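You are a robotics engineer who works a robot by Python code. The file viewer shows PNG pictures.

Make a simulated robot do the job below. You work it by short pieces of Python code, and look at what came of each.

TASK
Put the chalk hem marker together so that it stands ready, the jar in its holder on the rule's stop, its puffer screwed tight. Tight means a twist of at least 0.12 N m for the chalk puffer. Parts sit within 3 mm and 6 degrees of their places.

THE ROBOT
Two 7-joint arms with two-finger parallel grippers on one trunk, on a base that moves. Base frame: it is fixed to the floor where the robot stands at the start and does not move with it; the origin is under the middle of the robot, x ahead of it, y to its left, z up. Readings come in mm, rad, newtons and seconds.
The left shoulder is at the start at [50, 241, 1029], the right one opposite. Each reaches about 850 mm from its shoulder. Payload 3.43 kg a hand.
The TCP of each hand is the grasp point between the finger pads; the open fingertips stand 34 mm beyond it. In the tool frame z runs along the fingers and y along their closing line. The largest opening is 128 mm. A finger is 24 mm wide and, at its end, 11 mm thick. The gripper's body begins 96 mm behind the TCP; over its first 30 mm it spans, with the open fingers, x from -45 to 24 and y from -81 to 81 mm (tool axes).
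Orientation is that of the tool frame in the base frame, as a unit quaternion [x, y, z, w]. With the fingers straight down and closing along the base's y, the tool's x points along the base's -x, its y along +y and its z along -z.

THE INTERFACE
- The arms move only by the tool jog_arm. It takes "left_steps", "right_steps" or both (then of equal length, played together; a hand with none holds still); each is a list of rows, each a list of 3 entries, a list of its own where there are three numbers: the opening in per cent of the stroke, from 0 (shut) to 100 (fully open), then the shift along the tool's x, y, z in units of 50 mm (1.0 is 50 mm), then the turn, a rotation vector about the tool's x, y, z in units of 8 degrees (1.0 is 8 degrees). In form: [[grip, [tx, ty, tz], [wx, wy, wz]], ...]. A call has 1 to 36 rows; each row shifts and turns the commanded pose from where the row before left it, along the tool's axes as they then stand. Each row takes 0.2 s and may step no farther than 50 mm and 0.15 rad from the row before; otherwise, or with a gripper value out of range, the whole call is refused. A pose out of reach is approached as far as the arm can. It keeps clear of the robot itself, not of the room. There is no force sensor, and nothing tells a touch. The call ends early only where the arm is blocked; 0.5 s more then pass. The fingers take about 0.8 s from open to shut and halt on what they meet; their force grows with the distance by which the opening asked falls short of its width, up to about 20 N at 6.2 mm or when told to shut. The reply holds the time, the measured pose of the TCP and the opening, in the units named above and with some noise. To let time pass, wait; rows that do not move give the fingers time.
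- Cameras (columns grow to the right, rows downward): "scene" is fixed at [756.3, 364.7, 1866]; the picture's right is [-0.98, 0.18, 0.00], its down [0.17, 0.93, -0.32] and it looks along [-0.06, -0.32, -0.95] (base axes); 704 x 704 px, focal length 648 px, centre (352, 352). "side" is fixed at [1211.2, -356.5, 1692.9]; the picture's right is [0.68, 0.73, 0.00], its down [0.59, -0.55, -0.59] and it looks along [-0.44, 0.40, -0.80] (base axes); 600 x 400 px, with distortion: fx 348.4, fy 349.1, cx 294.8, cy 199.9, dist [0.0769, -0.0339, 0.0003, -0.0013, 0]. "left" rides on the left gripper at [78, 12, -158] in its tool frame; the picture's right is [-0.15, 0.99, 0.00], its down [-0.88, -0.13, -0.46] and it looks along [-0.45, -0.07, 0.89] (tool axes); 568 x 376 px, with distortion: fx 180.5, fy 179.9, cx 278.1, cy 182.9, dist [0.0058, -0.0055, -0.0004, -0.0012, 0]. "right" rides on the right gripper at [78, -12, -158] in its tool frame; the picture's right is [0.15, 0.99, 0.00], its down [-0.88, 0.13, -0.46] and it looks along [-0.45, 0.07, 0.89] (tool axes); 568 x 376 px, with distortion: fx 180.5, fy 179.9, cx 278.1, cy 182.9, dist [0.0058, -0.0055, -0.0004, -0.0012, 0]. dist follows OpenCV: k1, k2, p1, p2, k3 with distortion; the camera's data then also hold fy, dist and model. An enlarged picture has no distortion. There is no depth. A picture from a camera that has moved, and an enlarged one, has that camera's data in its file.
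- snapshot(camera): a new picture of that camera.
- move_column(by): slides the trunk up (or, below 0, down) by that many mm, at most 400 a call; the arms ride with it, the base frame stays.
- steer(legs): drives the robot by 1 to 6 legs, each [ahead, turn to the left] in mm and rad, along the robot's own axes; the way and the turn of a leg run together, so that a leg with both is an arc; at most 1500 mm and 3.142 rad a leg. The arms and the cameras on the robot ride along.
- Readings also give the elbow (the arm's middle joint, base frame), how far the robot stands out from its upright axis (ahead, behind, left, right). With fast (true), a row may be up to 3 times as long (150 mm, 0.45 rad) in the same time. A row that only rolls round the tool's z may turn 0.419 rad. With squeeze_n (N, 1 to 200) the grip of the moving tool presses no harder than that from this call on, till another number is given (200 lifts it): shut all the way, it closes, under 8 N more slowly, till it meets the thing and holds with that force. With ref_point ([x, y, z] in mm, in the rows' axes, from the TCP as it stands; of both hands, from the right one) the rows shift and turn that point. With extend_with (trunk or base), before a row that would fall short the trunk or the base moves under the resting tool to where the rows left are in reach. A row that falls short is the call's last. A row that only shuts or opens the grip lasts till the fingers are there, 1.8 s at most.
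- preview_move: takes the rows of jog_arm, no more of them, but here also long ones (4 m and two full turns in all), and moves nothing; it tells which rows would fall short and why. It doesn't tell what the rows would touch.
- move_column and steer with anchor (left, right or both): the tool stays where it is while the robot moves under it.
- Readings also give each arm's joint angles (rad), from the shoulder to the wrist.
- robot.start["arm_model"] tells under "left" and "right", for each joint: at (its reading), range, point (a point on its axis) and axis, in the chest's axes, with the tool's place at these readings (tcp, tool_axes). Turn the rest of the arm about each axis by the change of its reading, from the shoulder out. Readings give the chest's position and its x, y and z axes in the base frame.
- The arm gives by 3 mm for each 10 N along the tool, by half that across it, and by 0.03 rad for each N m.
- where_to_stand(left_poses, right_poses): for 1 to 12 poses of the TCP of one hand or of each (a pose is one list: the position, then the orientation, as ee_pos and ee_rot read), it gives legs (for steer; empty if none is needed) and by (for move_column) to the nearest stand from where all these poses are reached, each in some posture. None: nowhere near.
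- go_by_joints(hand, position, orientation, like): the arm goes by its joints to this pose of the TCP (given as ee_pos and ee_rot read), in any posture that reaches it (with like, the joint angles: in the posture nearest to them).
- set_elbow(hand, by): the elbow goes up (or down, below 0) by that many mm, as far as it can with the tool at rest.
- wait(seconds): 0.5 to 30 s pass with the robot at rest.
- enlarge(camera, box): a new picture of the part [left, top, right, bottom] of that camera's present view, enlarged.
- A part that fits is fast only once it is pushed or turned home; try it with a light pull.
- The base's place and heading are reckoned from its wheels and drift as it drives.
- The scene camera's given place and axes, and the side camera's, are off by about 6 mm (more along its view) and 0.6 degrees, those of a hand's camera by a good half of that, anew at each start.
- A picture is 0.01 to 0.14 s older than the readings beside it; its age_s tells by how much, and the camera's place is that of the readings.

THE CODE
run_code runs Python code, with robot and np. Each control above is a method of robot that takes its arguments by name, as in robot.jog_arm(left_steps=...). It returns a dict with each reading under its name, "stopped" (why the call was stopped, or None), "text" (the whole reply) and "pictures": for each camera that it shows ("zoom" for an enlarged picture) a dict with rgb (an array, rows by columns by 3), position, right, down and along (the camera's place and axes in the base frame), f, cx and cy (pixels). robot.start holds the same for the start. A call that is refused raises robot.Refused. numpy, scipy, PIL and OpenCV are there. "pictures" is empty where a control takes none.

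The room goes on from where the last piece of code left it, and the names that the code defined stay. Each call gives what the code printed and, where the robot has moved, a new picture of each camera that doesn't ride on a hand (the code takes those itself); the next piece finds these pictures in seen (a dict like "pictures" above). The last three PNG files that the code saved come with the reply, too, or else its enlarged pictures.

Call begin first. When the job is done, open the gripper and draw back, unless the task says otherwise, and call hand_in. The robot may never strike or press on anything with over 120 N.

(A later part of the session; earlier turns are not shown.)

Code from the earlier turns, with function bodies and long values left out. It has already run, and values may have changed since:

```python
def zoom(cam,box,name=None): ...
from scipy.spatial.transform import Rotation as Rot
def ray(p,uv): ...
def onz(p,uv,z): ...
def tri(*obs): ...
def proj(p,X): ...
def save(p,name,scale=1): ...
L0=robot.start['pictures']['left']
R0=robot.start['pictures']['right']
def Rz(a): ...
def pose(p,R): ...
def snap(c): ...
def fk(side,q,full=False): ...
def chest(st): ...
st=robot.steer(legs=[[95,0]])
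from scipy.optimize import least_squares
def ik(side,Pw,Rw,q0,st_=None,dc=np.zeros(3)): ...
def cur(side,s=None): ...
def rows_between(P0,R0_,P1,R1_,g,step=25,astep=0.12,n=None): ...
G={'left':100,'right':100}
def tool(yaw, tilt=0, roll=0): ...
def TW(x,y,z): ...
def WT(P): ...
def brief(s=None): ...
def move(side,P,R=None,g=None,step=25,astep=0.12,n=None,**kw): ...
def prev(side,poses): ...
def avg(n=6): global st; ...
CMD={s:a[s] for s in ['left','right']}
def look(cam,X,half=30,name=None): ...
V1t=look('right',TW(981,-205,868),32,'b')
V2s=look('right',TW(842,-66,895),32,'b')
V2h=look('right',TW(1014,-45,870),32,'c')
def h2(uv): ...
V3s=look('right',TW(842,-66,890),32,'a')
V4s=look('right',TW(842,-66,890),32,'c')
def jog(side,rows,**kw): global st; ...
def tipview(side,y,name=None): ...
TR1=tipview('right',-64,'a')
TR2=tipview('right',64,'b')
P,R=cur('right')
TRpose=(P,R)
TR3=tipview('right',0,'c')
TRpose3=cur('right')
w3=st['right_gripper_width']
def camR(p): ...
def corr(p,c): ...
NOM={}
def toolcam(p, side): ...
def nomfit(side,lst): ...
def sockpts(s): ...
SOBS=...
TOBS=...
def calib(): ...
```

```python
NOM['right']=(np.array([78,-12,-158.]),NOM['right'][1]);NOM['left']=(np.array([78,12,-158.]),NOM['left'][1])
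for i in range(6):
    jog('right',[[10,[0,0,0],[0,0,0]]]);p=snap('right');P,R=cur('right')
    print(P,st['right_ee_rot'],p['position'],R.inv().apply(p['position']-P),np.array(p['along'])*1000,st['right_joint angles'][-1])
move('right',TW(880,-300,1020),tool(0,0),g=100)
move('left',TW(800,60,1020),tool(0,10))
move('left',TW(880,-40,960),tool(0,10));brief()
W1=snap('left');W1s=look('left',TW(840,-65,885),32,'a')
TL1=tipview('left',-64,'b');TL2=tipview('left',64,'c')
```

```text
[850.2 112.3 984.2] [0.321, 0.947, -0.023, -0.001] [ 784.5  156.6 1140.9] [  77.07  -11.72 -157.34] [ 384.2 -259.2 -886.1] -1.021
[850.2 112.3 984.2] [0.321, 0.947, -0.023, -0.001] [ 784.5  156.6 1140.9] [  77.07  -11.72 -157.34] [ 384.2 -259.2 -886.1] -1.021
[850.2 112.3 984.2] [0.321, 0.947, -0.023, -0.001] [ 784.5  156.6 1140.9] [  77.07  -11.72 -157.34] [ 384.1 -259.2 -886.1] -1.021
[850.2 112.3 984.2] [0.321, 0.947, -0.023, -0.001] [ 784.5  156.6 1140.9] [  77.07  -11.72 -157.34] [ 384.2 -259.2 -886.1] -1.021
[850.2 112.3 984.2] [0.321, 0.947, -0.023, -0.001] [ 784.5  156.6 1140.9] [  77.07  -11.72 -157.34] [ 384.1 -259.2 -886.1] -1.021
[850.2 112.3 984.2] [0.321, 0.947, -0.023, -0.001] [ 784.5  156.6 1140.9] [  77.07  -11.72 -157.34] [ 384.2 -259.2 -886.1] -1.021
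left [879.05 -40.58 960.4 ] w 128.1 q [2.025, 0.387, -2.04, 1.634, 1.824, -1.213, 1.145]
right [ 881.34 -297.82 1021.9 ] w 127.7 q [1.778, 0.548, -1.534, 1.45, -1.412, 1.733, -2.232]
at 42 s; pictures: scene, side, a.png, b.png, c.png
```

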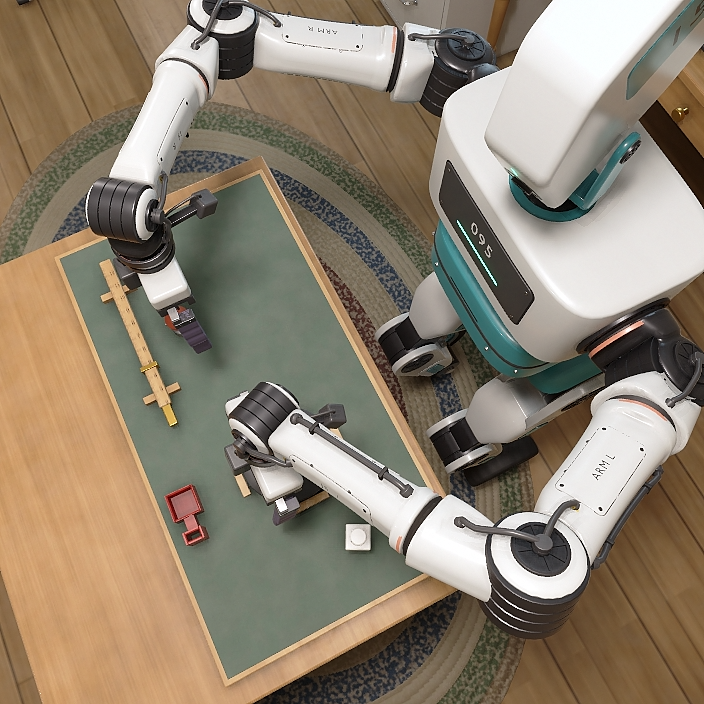

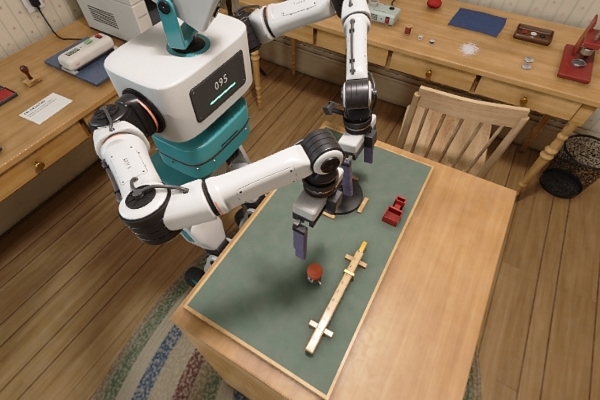

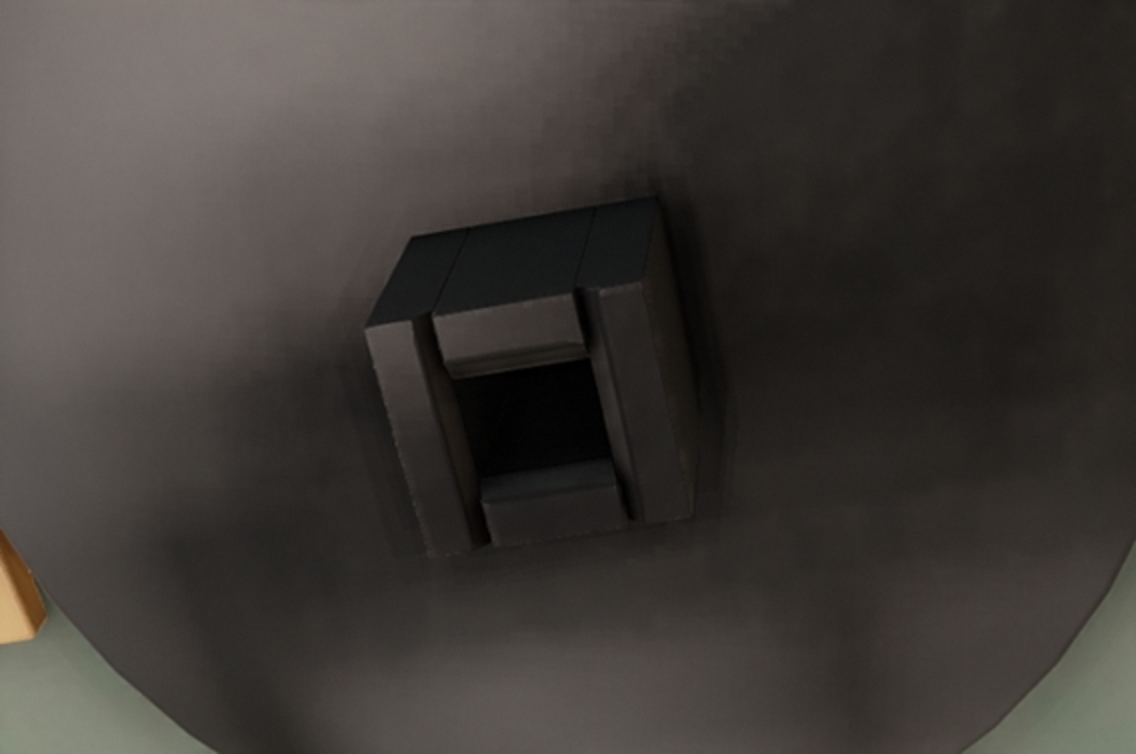

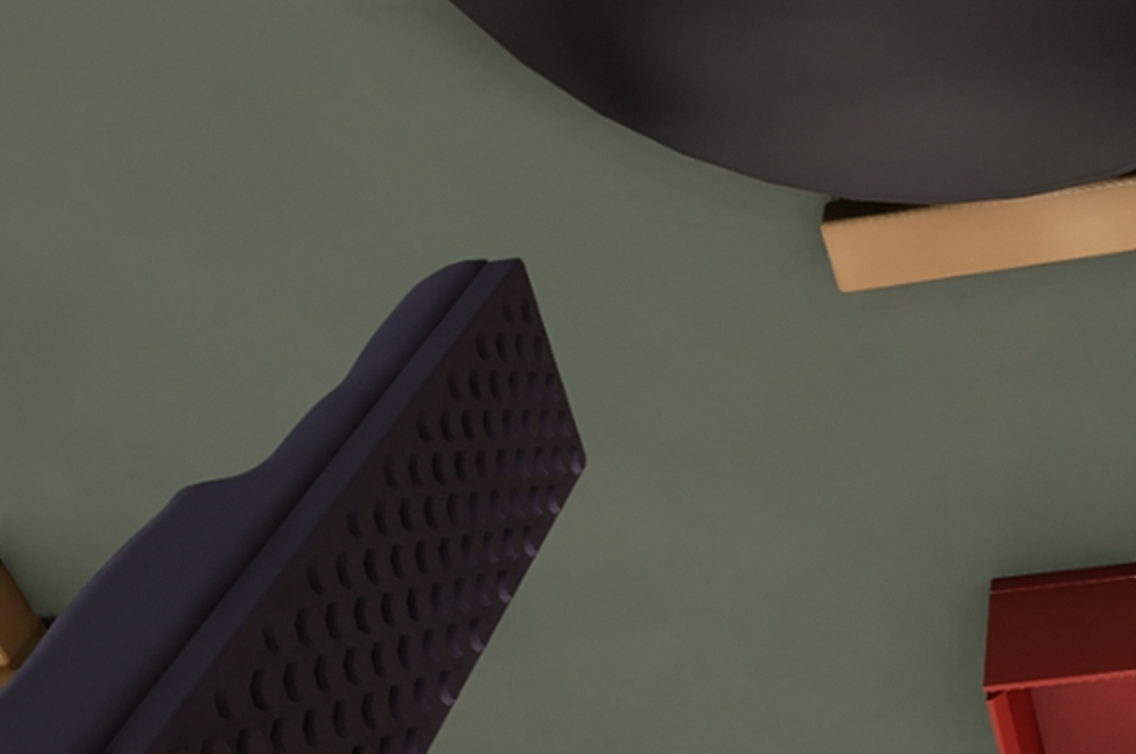

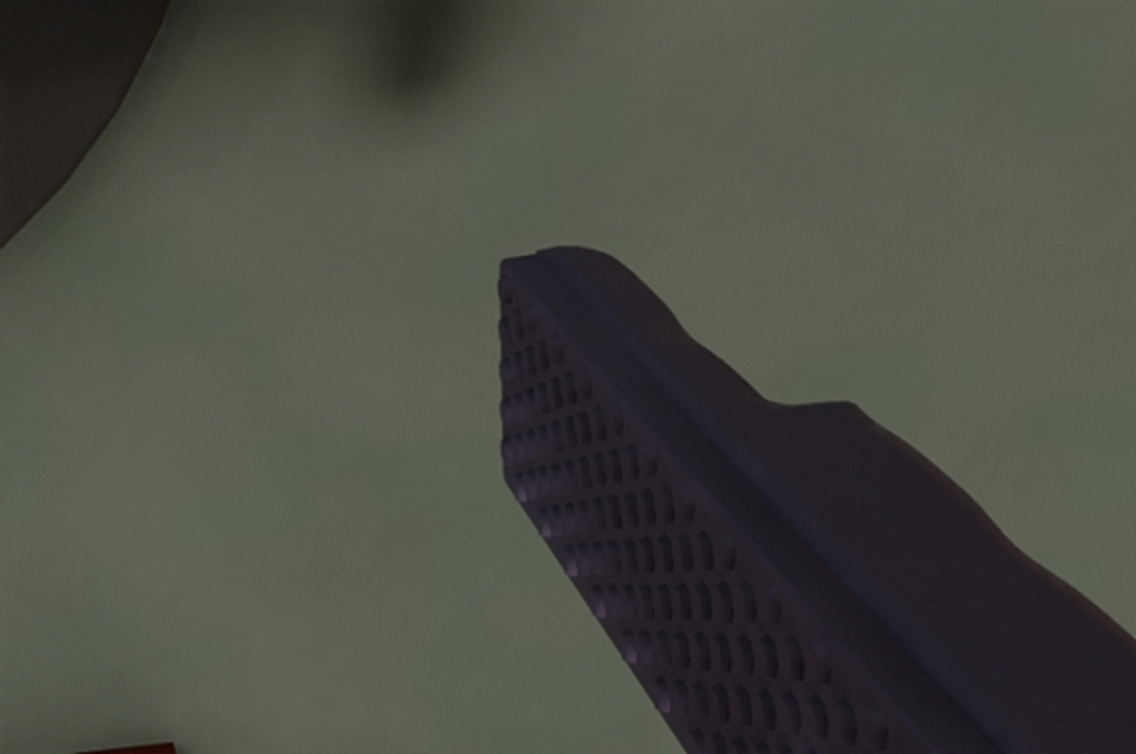

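```python
PAIRS={'left':[(W1,cur('left')),(L0,cur('left',robot.start))],'right':[(TR1,TRpose),(R0,cur('right',robot.start))]}
def pair(side):
    p=snap(side);PAIRS[side].append((p,cur(side)));return p
pair('right')
SOBS['left'].append((W1s,dict(A=(366,329),B=(641,282),C=(692,517),D=(428,555),A0=(412,237),B0=(657,196))))
TOBS['left']+=[(TL1,128.1,[((1,-1),(521,258)),((-1,-1),(586,463))]),(TL2,128.1,[((1,1),(501,260)),((-1,1),(505,480))])]
move('left',TW(850,-70,965),tool(-80,30));brief()
W2=pair('left');W2s=look('left',TW(840,-65,885),32,'a');W2j=look('left',TW(800,95,880),40)
move('left',TW(930,0,990),tool(-20,10))
move('left',TW(940,-10,1040),tool(25,0));brief()
W3=pair('left');W3s=look('left',TW(840,-65,885),32,'b');W3j=look('left',TW(800,95,880),40);W3h=look('left',TW(1014,-45,870),32)
move('left',TW(900,0,990),tool(0,20))
move('left',TW(860,-50,960),tool(0,45));brief()
W4=pair('left');W4s=look('left',TW(840,-65,885),32,'c');W4j=look('left',TW(800,95,880),40);W4h=look('left',TW(1014,-45,870),32)
```

```text
left [850.03 -68.68 964.3 ] w 128.1 q [1.784, 0.721, -1.784, 1.791, 1.911, -0.976, -0.41]
right [ 881.24 -297.79 1022.  ] w 127.7 q [1.777, 0.548, -1.534, 1.45, -1.412, 1.733, -2.234]
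left [ 938.97   -9.57 1038.5 ] w 128.1 q [2.025, 0.26, -2.005, 1.052, 2.1, -1.543, 1.133]
right [ 881.31 -297.91 1021.9 ] w 127.7 q [1.778, 0.548, -1.534, 1.45, -1.412, 1.733, -2.234]
left [858.53 -49.92 959.5 ] w 128.1 q [2.145, 0.332, -2.224, 2.189, 0.939, -1.159, 2.073]
right [ 881.34 -297.82 1021.9 ] w 127.7 q [1.777, 0.548, -1.534, 1.45, -1.412, 1.733, -2.234]
at 51 s; pictures: scene, side, a.png, b.png, c.png
```

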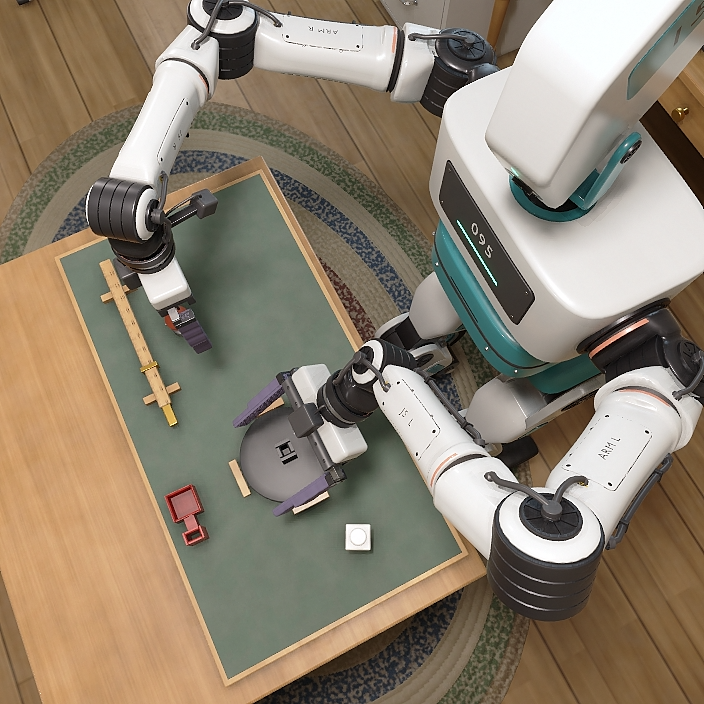

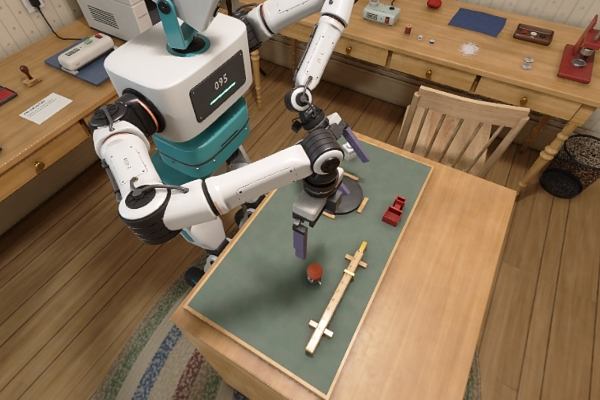

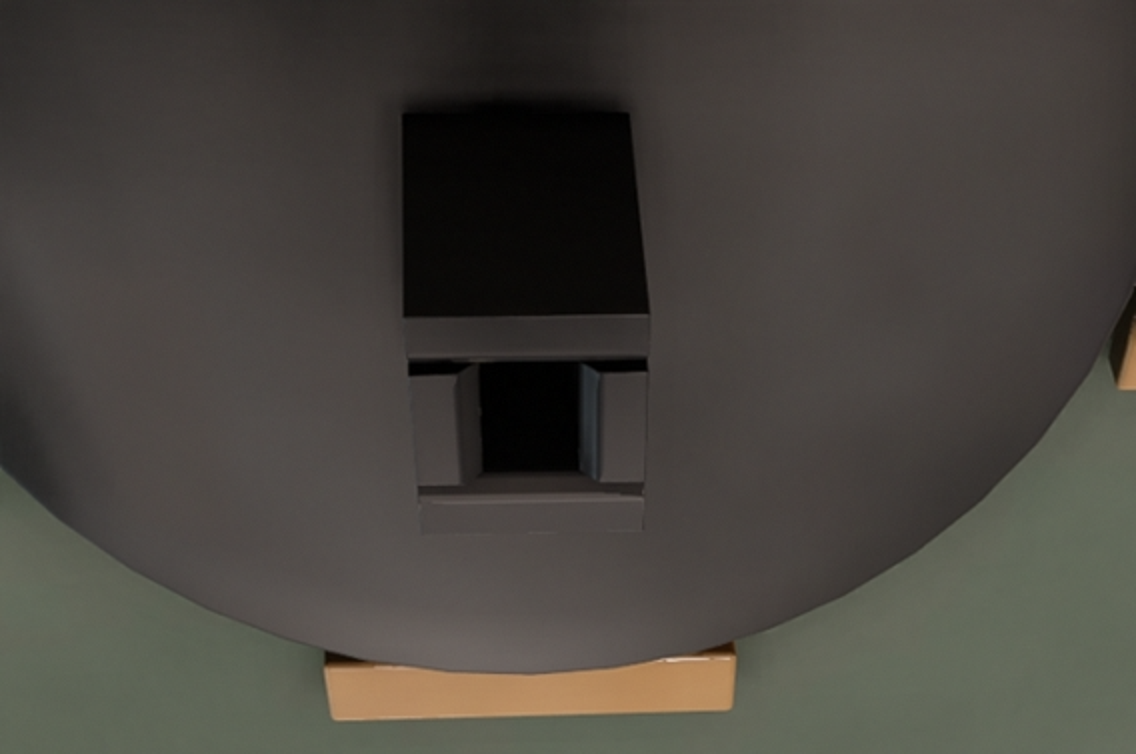

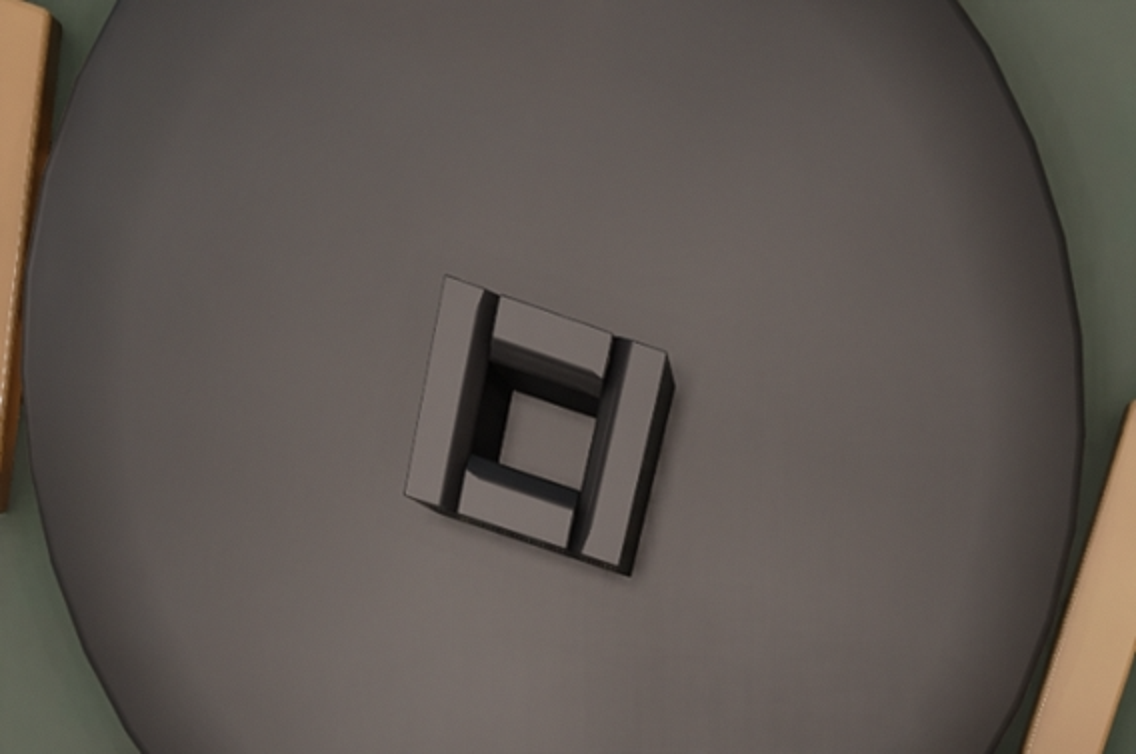

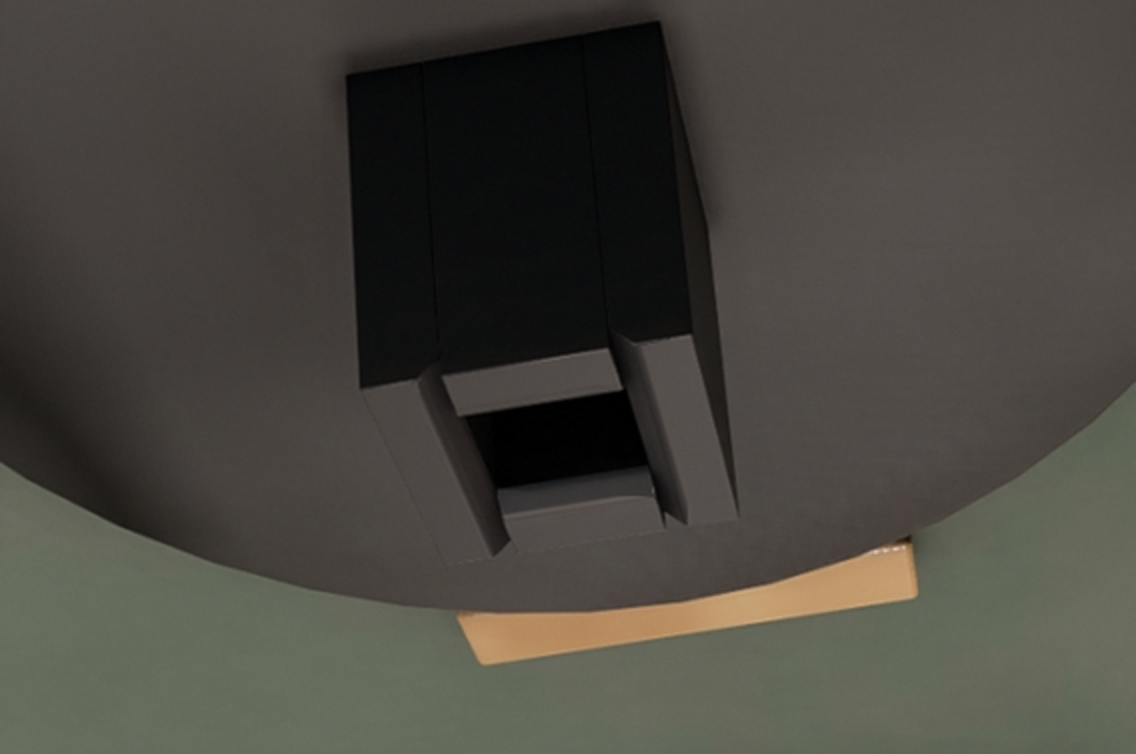

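```python
SOBS['left']+=[(W2s,dict(B=(404,317),C=(649,314),D=(643,530),A=(421,533),B0=(402,114),C0=(630,113))),
(W3s,dict(A=(445,275),B=(667,352),C=(619,566),D=(404,494),C0=(631,576),B0=(675,385))),
(W4s,dict(A=(360,389),B=(692,334),C=(738,517),D=(447,566),A0=(347,75),B0=(661,21)))]
nomfit('left',PAIRS['left']);nomfit('right',PAIRS['right'])
NOM['right']=(np.array([78,-12,-158.]),NOM['right'][1]);NOM['left']=(np.array([78,12,-158.]),NOM['left'][1])
print(NOM['left'][1]*1000,NOM['right'][1]*1000)
CAL,SK=calib()
save(W3j,'a',2);save(W4j,'b',2);save(W3h,'c',2)
```

```text
[[  78.71   11.6  -156.69]
 [  76.5    12.1  -158.5 ]
 [  77.81   11.21 -158.15]
 [  77.42   11.02 -158.78]
 [  78.33   13.15 -158.53]] [[-0.41  0.2  -1.99]
 [ 0.07  0.24  0.59]
 [ 2.78 -1.36  1.09]
 [-0.61 -1.16  0.54]
 [-1.83  2.08 -0.23]]
[[  77.05  -11.59 -157.45]
 [  78.52  -11.23 -158.02]
 [  77.04  -12.84 -158.65]] [[-0.09  0.34  0.78]
 [ 0.31 -1.82 -0.19]
 [-0.21  1.48 -0.59]]
[[-145.77 -880.74 -450.62]
 [ 989.32 -129.73  -66.46]
 [   0.07 -455.49  890.24]] [[ 145.75 -880.55 -450.98]
 [ 989.32  129.76   66.37]
 [   0.08 -455.84  890.06]]
cost 71.22644379847722 157
R [ 0.32 -0.08  9.67 -3.41  0.34 -1.16] [0.6  0.62 0.68 2.79 2.82 1.28]
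L [ 2.   -0.54 -6.76  3.21  6.72  3.8 ] [0.62 0.6  0.69 2.43 2.63 1.23]
sock [839.79 -64.59 888.87   2.19  12.1   14.11  34.01] [0.28 0.25 0.58 2.08 0.05 0.06 0.2 ]
fing [11.79  1.01 34.2 ]
[[ 0.06 -0.17  0.46 -0.13  0.04  0.09]
 [-0.11 -0.22 -0.2   0.15 -0.09 -0.1 ]
 [-0.17 -0.26 -0.39  0.94 -0.4  -0.33]
 [ 0.68  0.12 -0.04 -0.19  1.6   0.42]
 [ 0.3   0.25 -0.07 -0.4   0.67 -0.22]
 [ 0.32 -0.31 -0.11  0.65  0.67  0.65]
 [-0.72  0.1   0.33 -0.2  -1.47 -0.49]]
at 51 s; pictures: a.png, b.png, c.png
```

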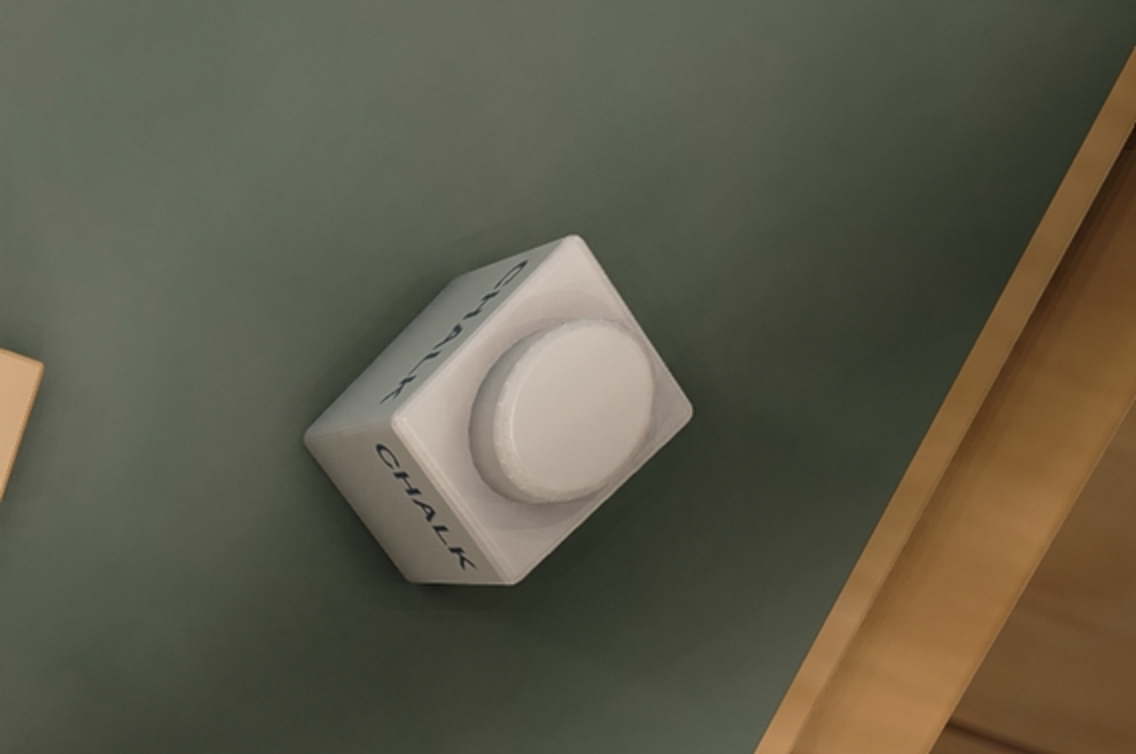

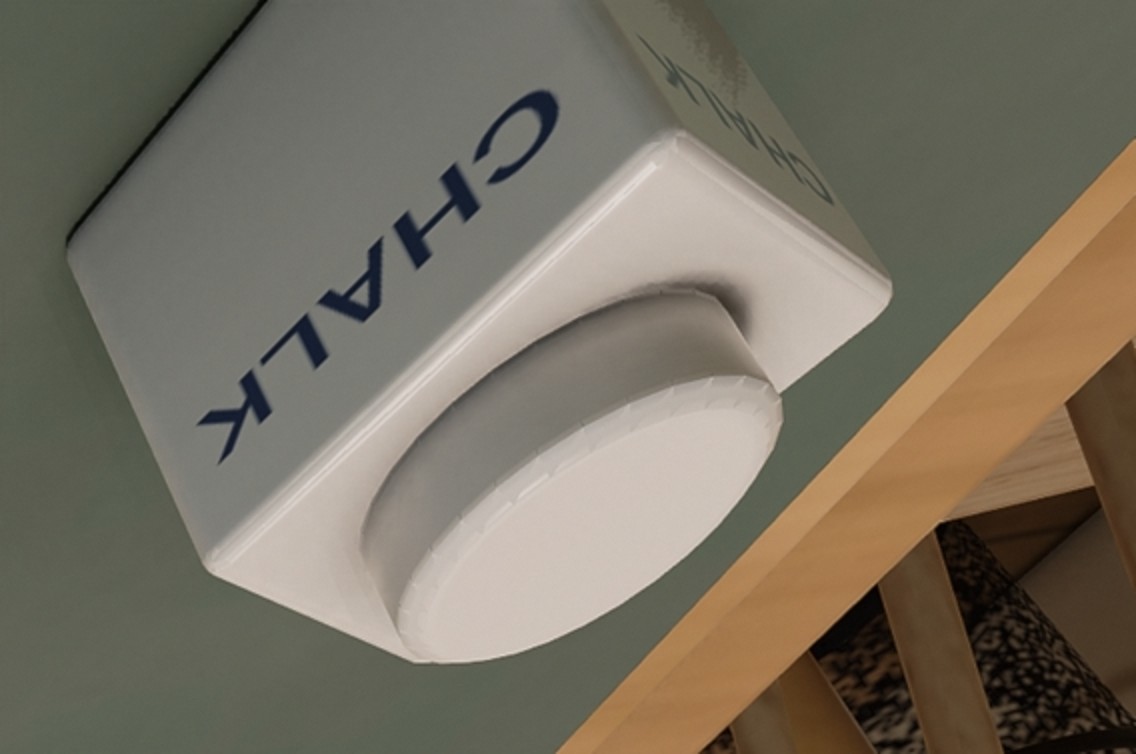

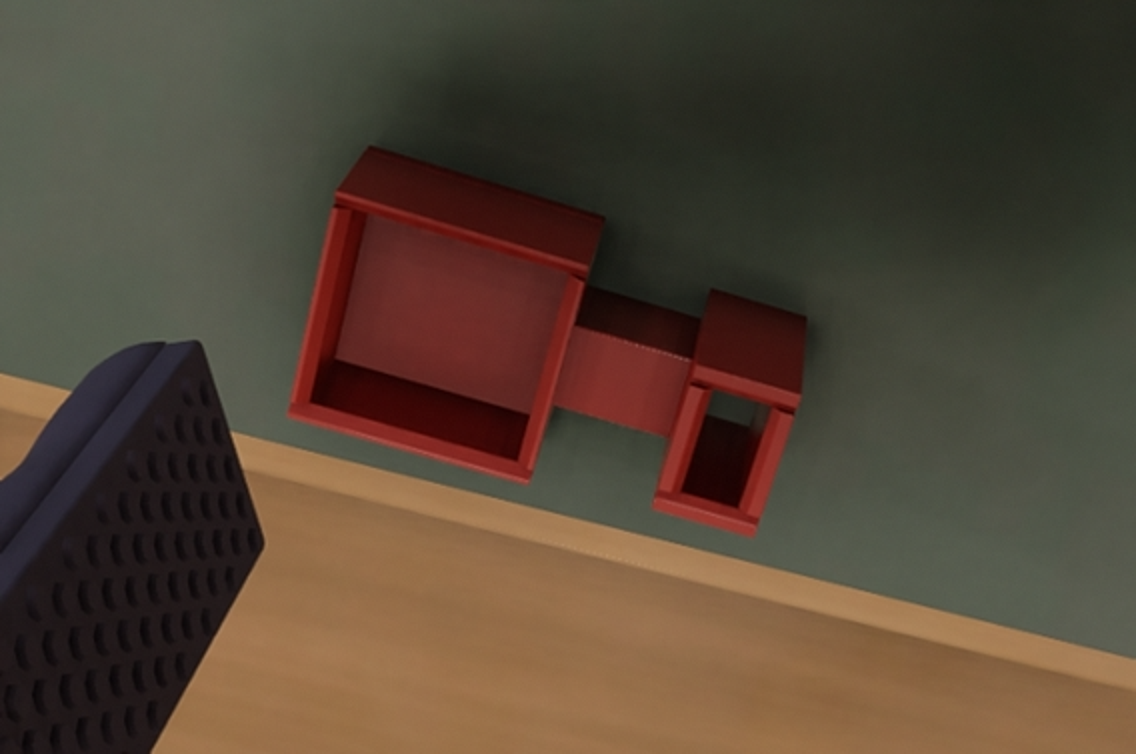

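```python
def cl(p): return corr(p,CAL['left'])
def cr(p): return corr(p,CAL['right'])
def T3(*obs):
    X,e=tri(*[(p,h2(uv)) for p,uv in obs]);return WT(X),e
def OZ(p,uv,z): return WT(onz(p,h2(uv),z))
a,b=cr(V2h),cl(W3h)
for nme,u,v in [('cup b -y',(287,72),(369,146)),('cup b +y',(601,119),(606,216)),('cup t near -y',(261,182),(335,191)),('cup t near +y',(606,229),(588,267)),('cup t far -y',(226,446),(288,415)),('cup t far +y',(546,490),(529,483)),
 ('slv b -y',(747,187),(711,289)),('slv b +y',(875,206),(807,316)),('slv t near -y',(767,352),(694,363)),('slv t near +y',(912,371),(801,394)),('slv t far -y',(721,524),(654,508)),('slv t far +y',(860,543),(754,537))]:
    print(nme,T3((a,u),(b,v)))
a,b=cl(W3j),cl(W4j)
print('jar',T3((a,(574,233)),(b,(677,130))),T3((a,(393,416)),(b,(206,568))),T3((a,(694,411)),(b,(893,291))),T3((a,(304,438)),(b,(65,246))))
move('left',TW(820,60,1040),tool(0,20))
move('left',TW(800,170,1060),tool(0,0))
move('right',TW(960,-330,975),tool(0,5));brief()
V5=pair('right');V5a=look('right',TW(981,-210,862),32,'a');V5b=look('right',TW(981,-290,862),32,'b');V5c=look('right',TW(981,-480,862),32,'c');V5p=look('right',TW(909,-340,870),45)
```

```text
cup b -y (array([991.69, -86.11, 839.59]), [0.3, 0.3])
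cup b +y (array([992.27, -43.2 , 840.46]), [0.2, 0.2])
cup t near -y (array([990.91, -86.04, 867.07]), [0.2, 0.2])
cup t near +y (array([992.48, -43.07, 865.98]), [0.4, 0.4])
cup t far -y (array([1033.5 ,  -87.17,  866.61]), [0.2, 0.2])
cup t far +y (array([1034.59,  -44.35,  866.81]), [0.2, 0.2])
slv b -y (array([1000.45,  -21.64,  840.26]), [0.4, 0.4])
slv b +y (array([1000.37,   -3.63,  841.05]), [0.3, 0.3])
slv t near -y (array([999.54, -22.14, 877.51]), [0.4, 0.4])
slv t near +y (array([1000.4 ,   -3.61,  876.63]), [0.3, 0.3])
slv t far -y (array([1028.28,  -22.36,  876.47]), [0.2, 0.2])
slv t far +y (array([1028.61,   -4.25,  876.84]), [0.4, 0.4])
jar (array([775.2 ,  91.91, 885.38]), [1.4, 1.4]) (array([806.16,  75.56, 885.9 ]), [1.0, 1.0]) (array([791.15, 122.94, 885.09]), [1.1, 1.1]) (array([806.5 ,  76.31, 840.5 ]), [1.0, 1.0])
left [ 800.71  171.45 1060.5 ] w 128.1 q [2.409, 0.962, -2.185, 1.799, 2.026, -1.58, 0.705]
right [ 961.3  -329.62  976.6 ] w 127.7 q [1.691, 0.478, -1.574, 1.166, -1.548, 1.599, -2.466]
at 56 s; pictures: scene, side, a.png, b.png, c.png
```

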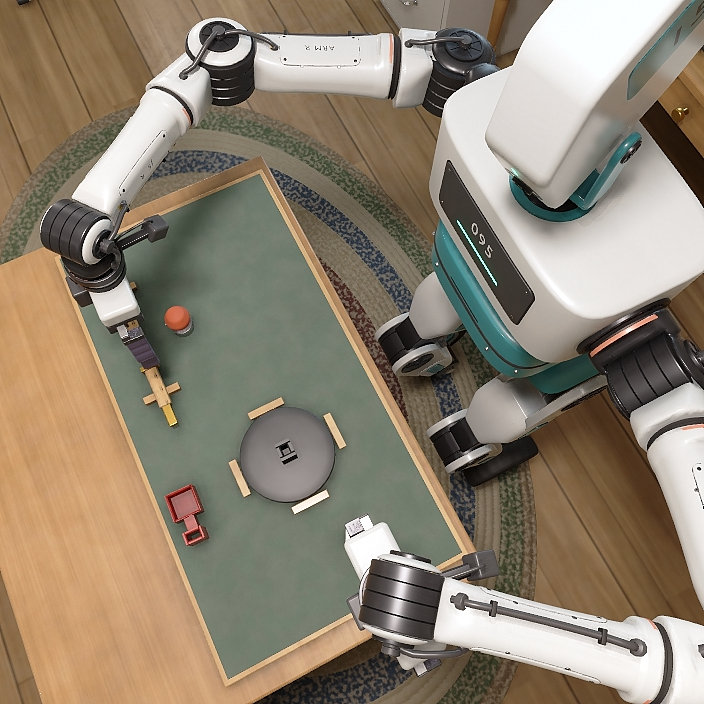

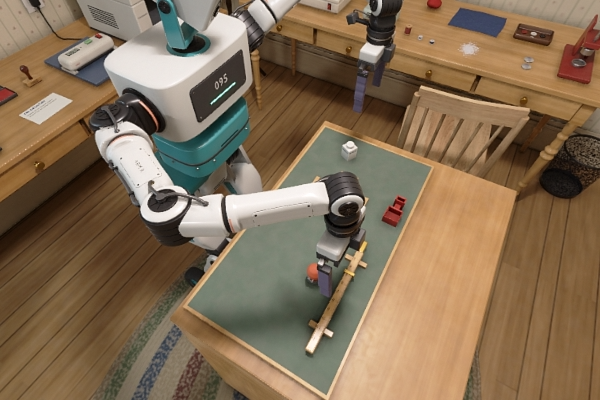

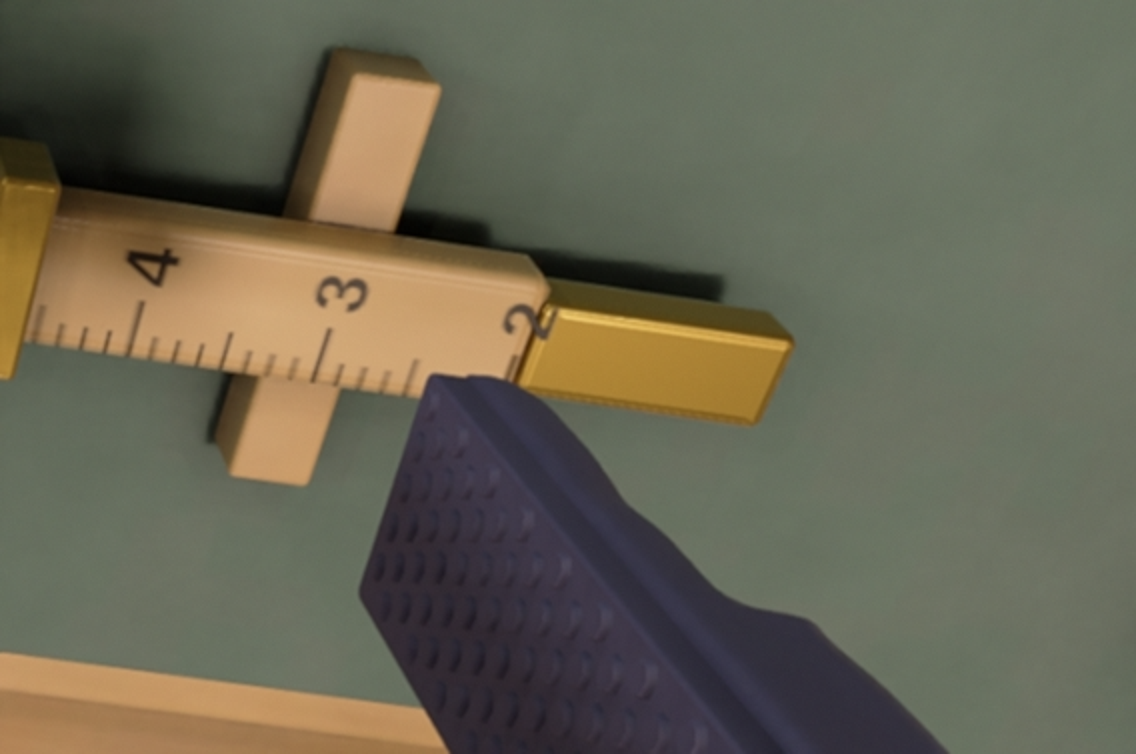

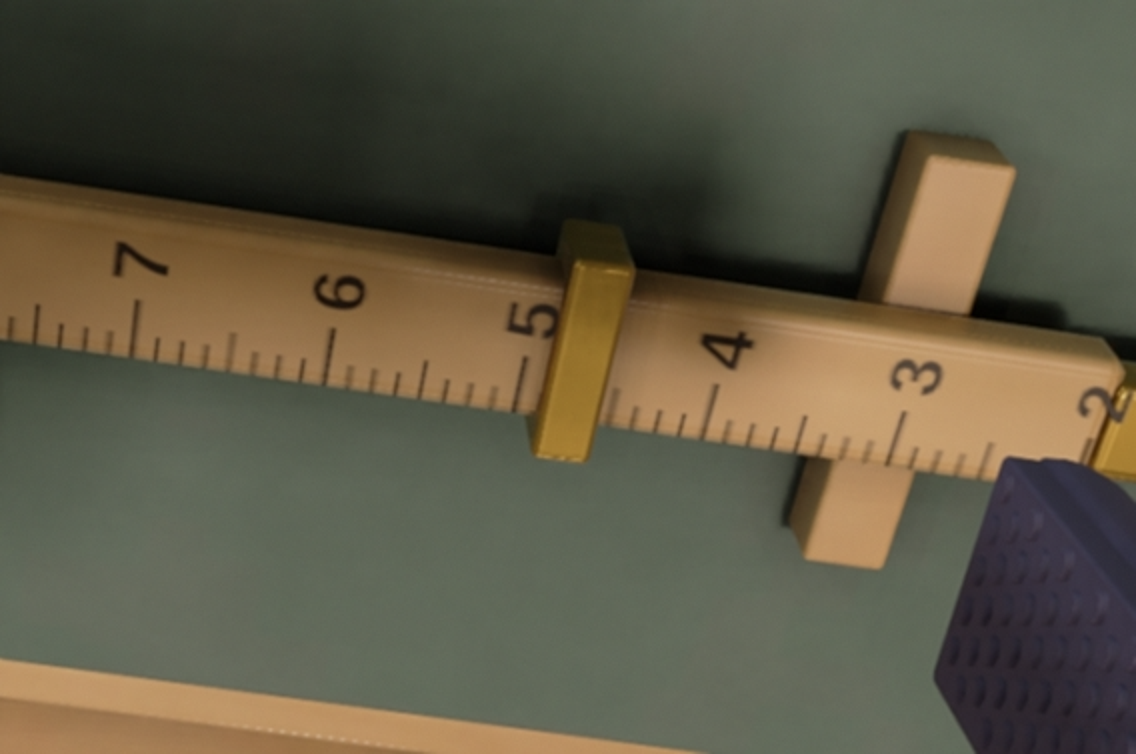

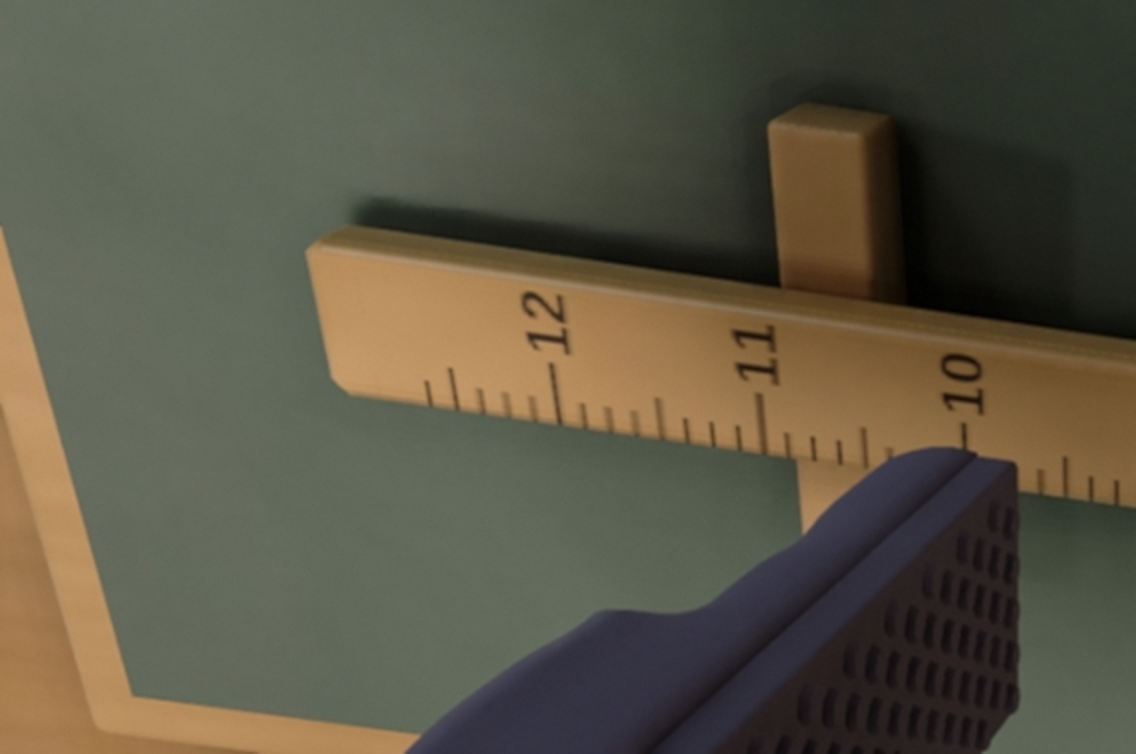

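```python
a,b=cr(V1t),cr(V5a)
for nme,u,v in [('tenon top near end',(746,318),(795,341)),('tenon top far end',(724,406),(756,425)),('tenon bot near end',(738,275),(770,311)),('3 tick in',(207,298),(330,327)),('3 tick out',(204,358),(314,383)),('rule bot near shoulder',(445,212),(528,254))]:
    print(nme,T3((a,u),(b,v)))
zt=862
for p,uv in [(V5a,(314,383)),(V5b,(132,358)),(V5b,(325,387)),(V5b,(514,414)),(V5b,(704,442)),(V5c,(561,426)),(V5c,(763,455)),(V5c,(306,250)),(V5c,(333,381))]: print(OZ(cr(p),uv,zt))
for uv in [(575,260),(636,268),(586,462),(532,457)]: print('stop',OZ(cr(V5b),uv,zt+3))
for uv in [(0,176),(555,255),(1103,337)]: print('near bottom edge',OZ(cr(V5b),uv,zt-10))
save(V5p,'a',2)
```

```text
tenon top near end (array([ 973.48, -185.58,  863.78]), [0.1, 0.1])
tenon top far end (array([ 986.27, -185.31,  863.15]), [0.0, 0.0])
tenon bot near end (array([ 972.6 , -186.16,  856.01]), [0.1, 0.1])
3 tick in (array([ 980.41, -246.99,  865.05]), [0.0, 0.0])
3 tick out (array([ 988.49, -246.76,  865.26]), [0.1, 0.1])
rule bot near shoulder (array([ 969.5 , -221.35,  856.79]), [0.1, 0.1])
[ 990.01 -245.53  862.  ]
[ 990.25 -348.05  862.  ]
[ 990.41 -322.29  862.  ]
[ 990.36 -296.79  862.  ]
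[ 990.44 -270.83  862.  ]
[ 990.44 -476.07  862.  ]
[ 990.41 -450.74  862.  ]
[ 972.15 -504.01  862.  ]
[ 988.8  -503.98  862.  ]
stop [ 966.91 -294.    865.  ]
stop [ 966.76 -286.16  865.  ]
stop [ 994.41 -286.4   865.  ]
stop [ 994.81 -293.65  865.  ]
near bottom edge [ 971.86 -368.21  852.  ]
near bottom edge [ 971.32 -294.45  852.  ]
near bottom edge [ 971.33 -219.04  852.  ]
at 56 s; pictures: a.png
```

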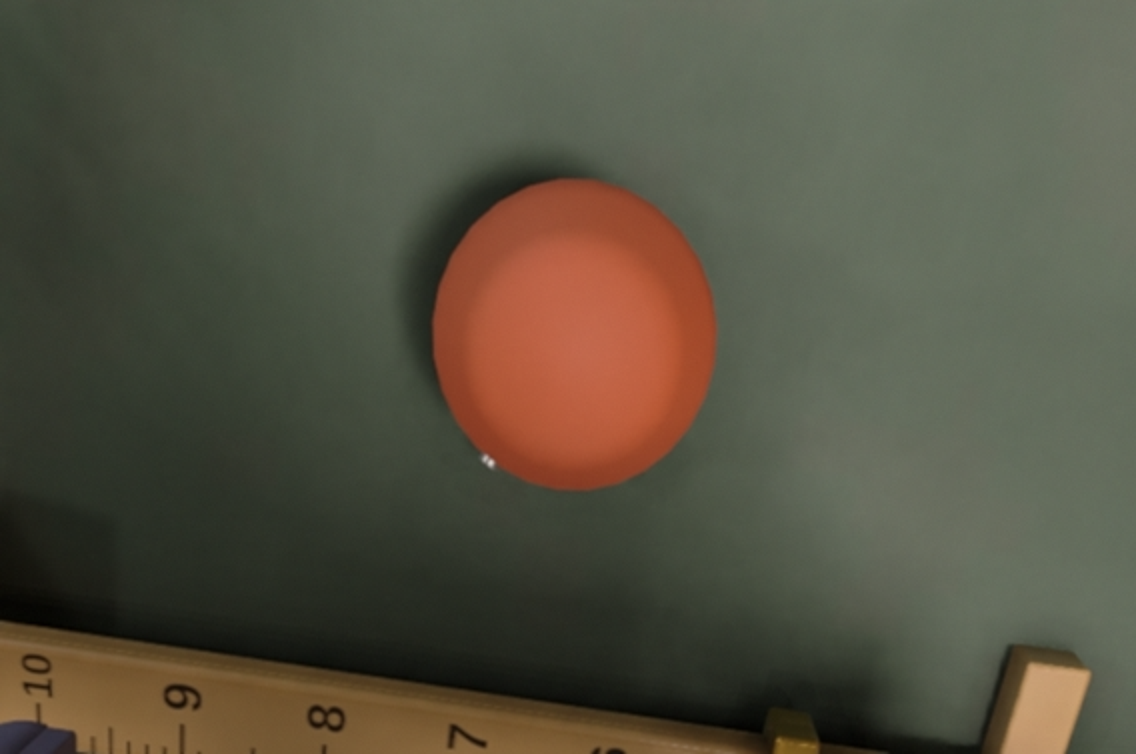

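```python
Rpick=tool(-90,-45)
Ppick=TW(979.5,-342,876)
prev('right',[(TW(970,-345,1000),tool(-90,0)),(Ppick+[0,0,80],Rpick),(Ppick,Rpick),(TW(930,-330,1080),Rpick),(TW(823,-150,1100),tool(0,45)),(TW(823,-65,1020),tool(0,45))])
move('right',TW(970,-345,1000),tool(-90,0),g=38)
move('right',Ppick+[0,0,60],Rpick);brief()
V6=pair('right');save(V6,'a',2);V6a=look('right',TW(980,-310,862),50,'b')
```

```text
28 every row is in reach
left [ 800.84  171.52 1060.4 ] w 128.1 q [2.407, 0.963, -2.187, 1.801, 2.025, -1.576, 0.705]
right [ 980.9  -340.88  937.  ] w 48.6 q [1.374, 0.578, -1.258, 0.745, -1.047, 1.491, -1.473]
at 61 s; pictures: scene, side, a.png, b.png
```

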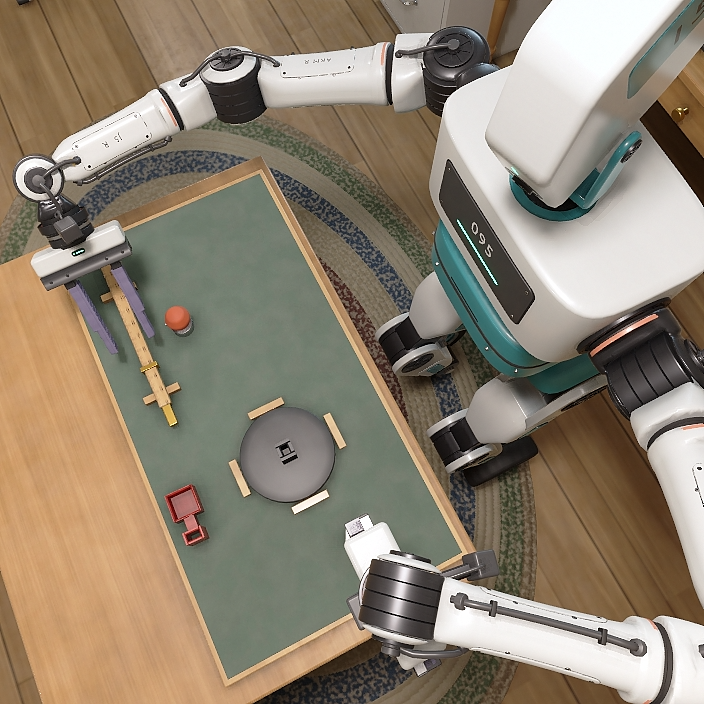

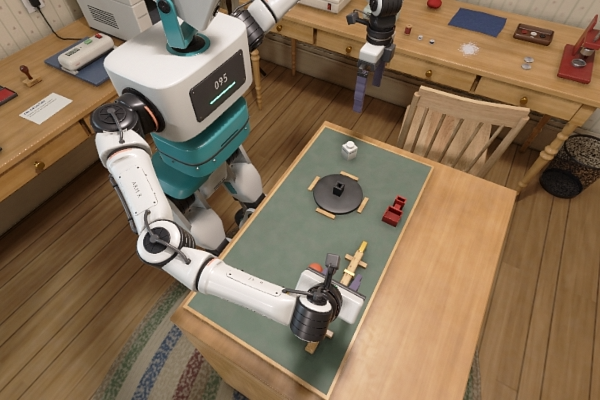

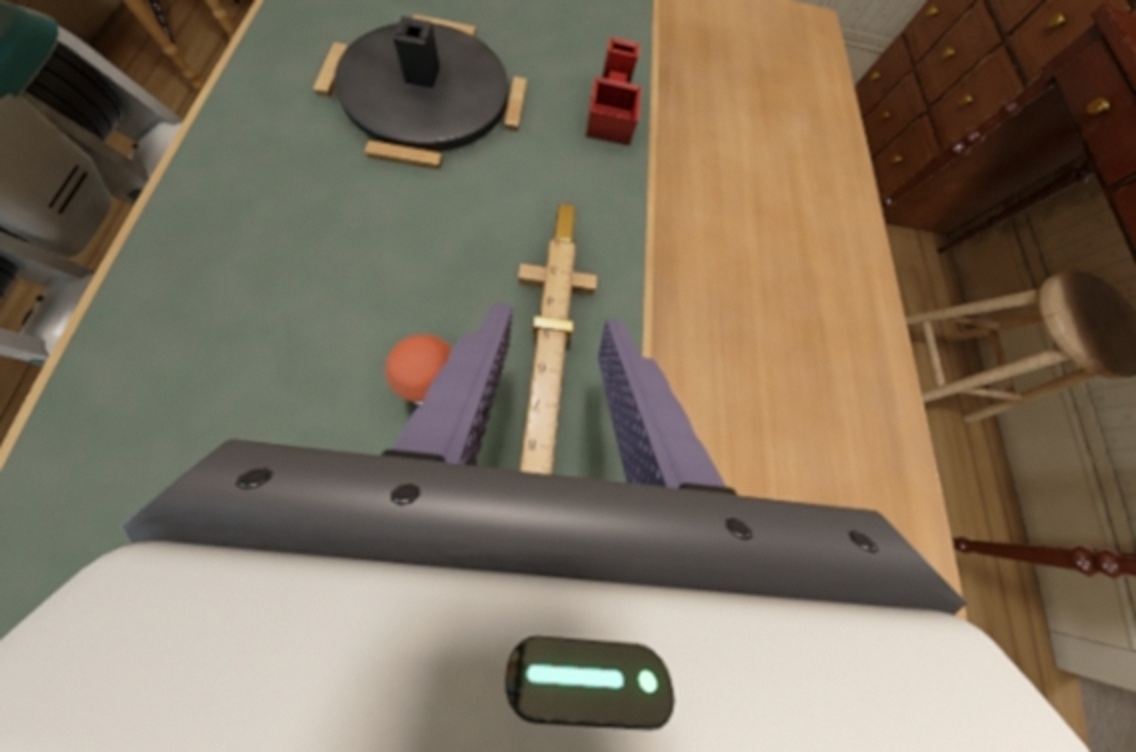

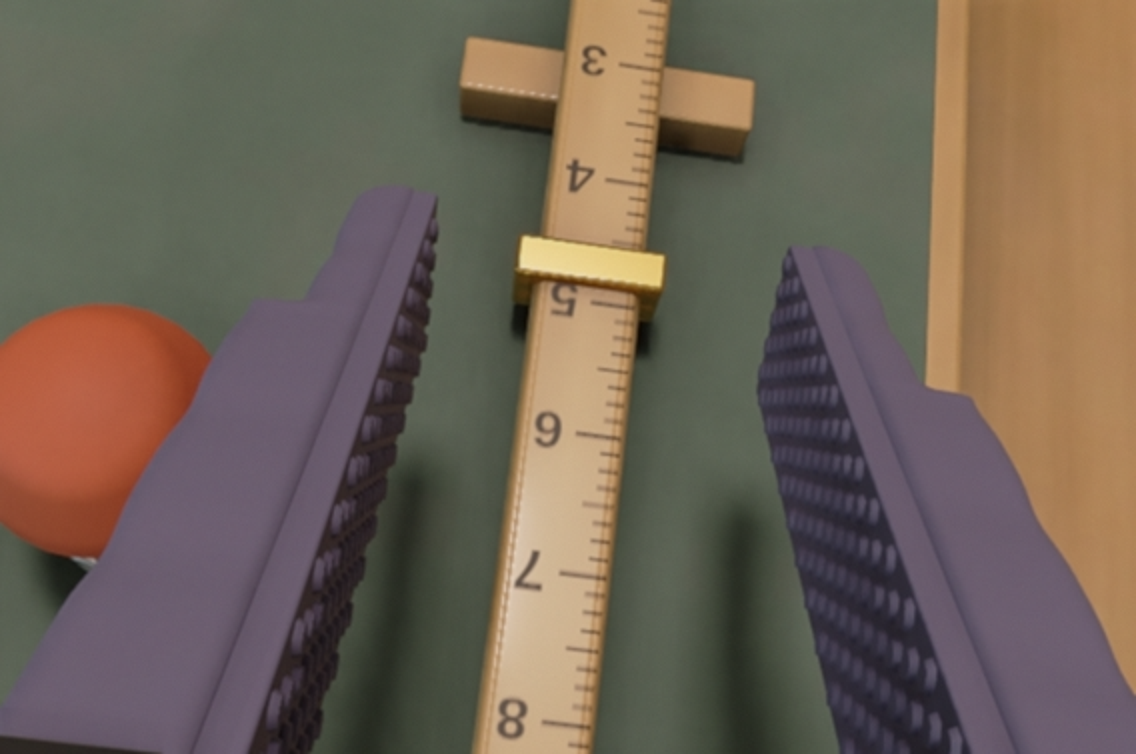

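```python
def meas(side):
    p=pair(side);P,R=cur(side)
    Rc=Rot.from_matrix(camR(p)@NOM[side][1].T);Rm=Rot.concatenate([R,Rc]).mean()
    Pc=np.array(p['position'])-Rc.apply(NOM[side][0])
    return (P+Pc)/2,Rm
def err(side,P=None,R=None):
    Pm,Rm=meas(side)
    P=CMD[side][0] if P is None else P;R=CMD[side][1] if R is None else R
    e=WT(Pm)-WT(P);w=WT((Rm*R.inv()).as_rotvec())*1000
    print(side,'at',WT(Pm),'err',e,'rot mrad',w,'w',st[side+'_gripper_width']);return Pm,Rm
for uv in [(572,0),(670,0),(473,753),(592,753)]: print(OZ(cr(V6a),uv,863.5))
CMD['right']=err('right')
move('right',Ppick+[0,0,25],Rpick,g=32);err('right')
move('right',Ppick,Rpick,step=8);err('right')
V7a=look('right',TW(980,-310,862),50,'a')
```

```text
[ 971.81 -231.67  863.5 ]
[ 991.35 -228.04  863.5 ]
[ 972.29 -379.03  863.5 ]
[ 991.99 -376.74  863.5 ]
right at [ 981.33 -340.77  937.43] err [1.69 1.28 1.43] rot mrad [ 4.59 -3.1   5.03] w 48.6
right at [ 978.64 -343.01  900.16] err [-1.   -0.97 -0.84] rot mrad [-1.77 -1.06 -3.55] w 40.7
right at [ 978.4  -342.92  874.95] err [-1.23 -0.87 -1.05] rot mrad [-1.54  1.5  -3.59] w 40.7
at 63 s; pictures: scene, side, a.png
```

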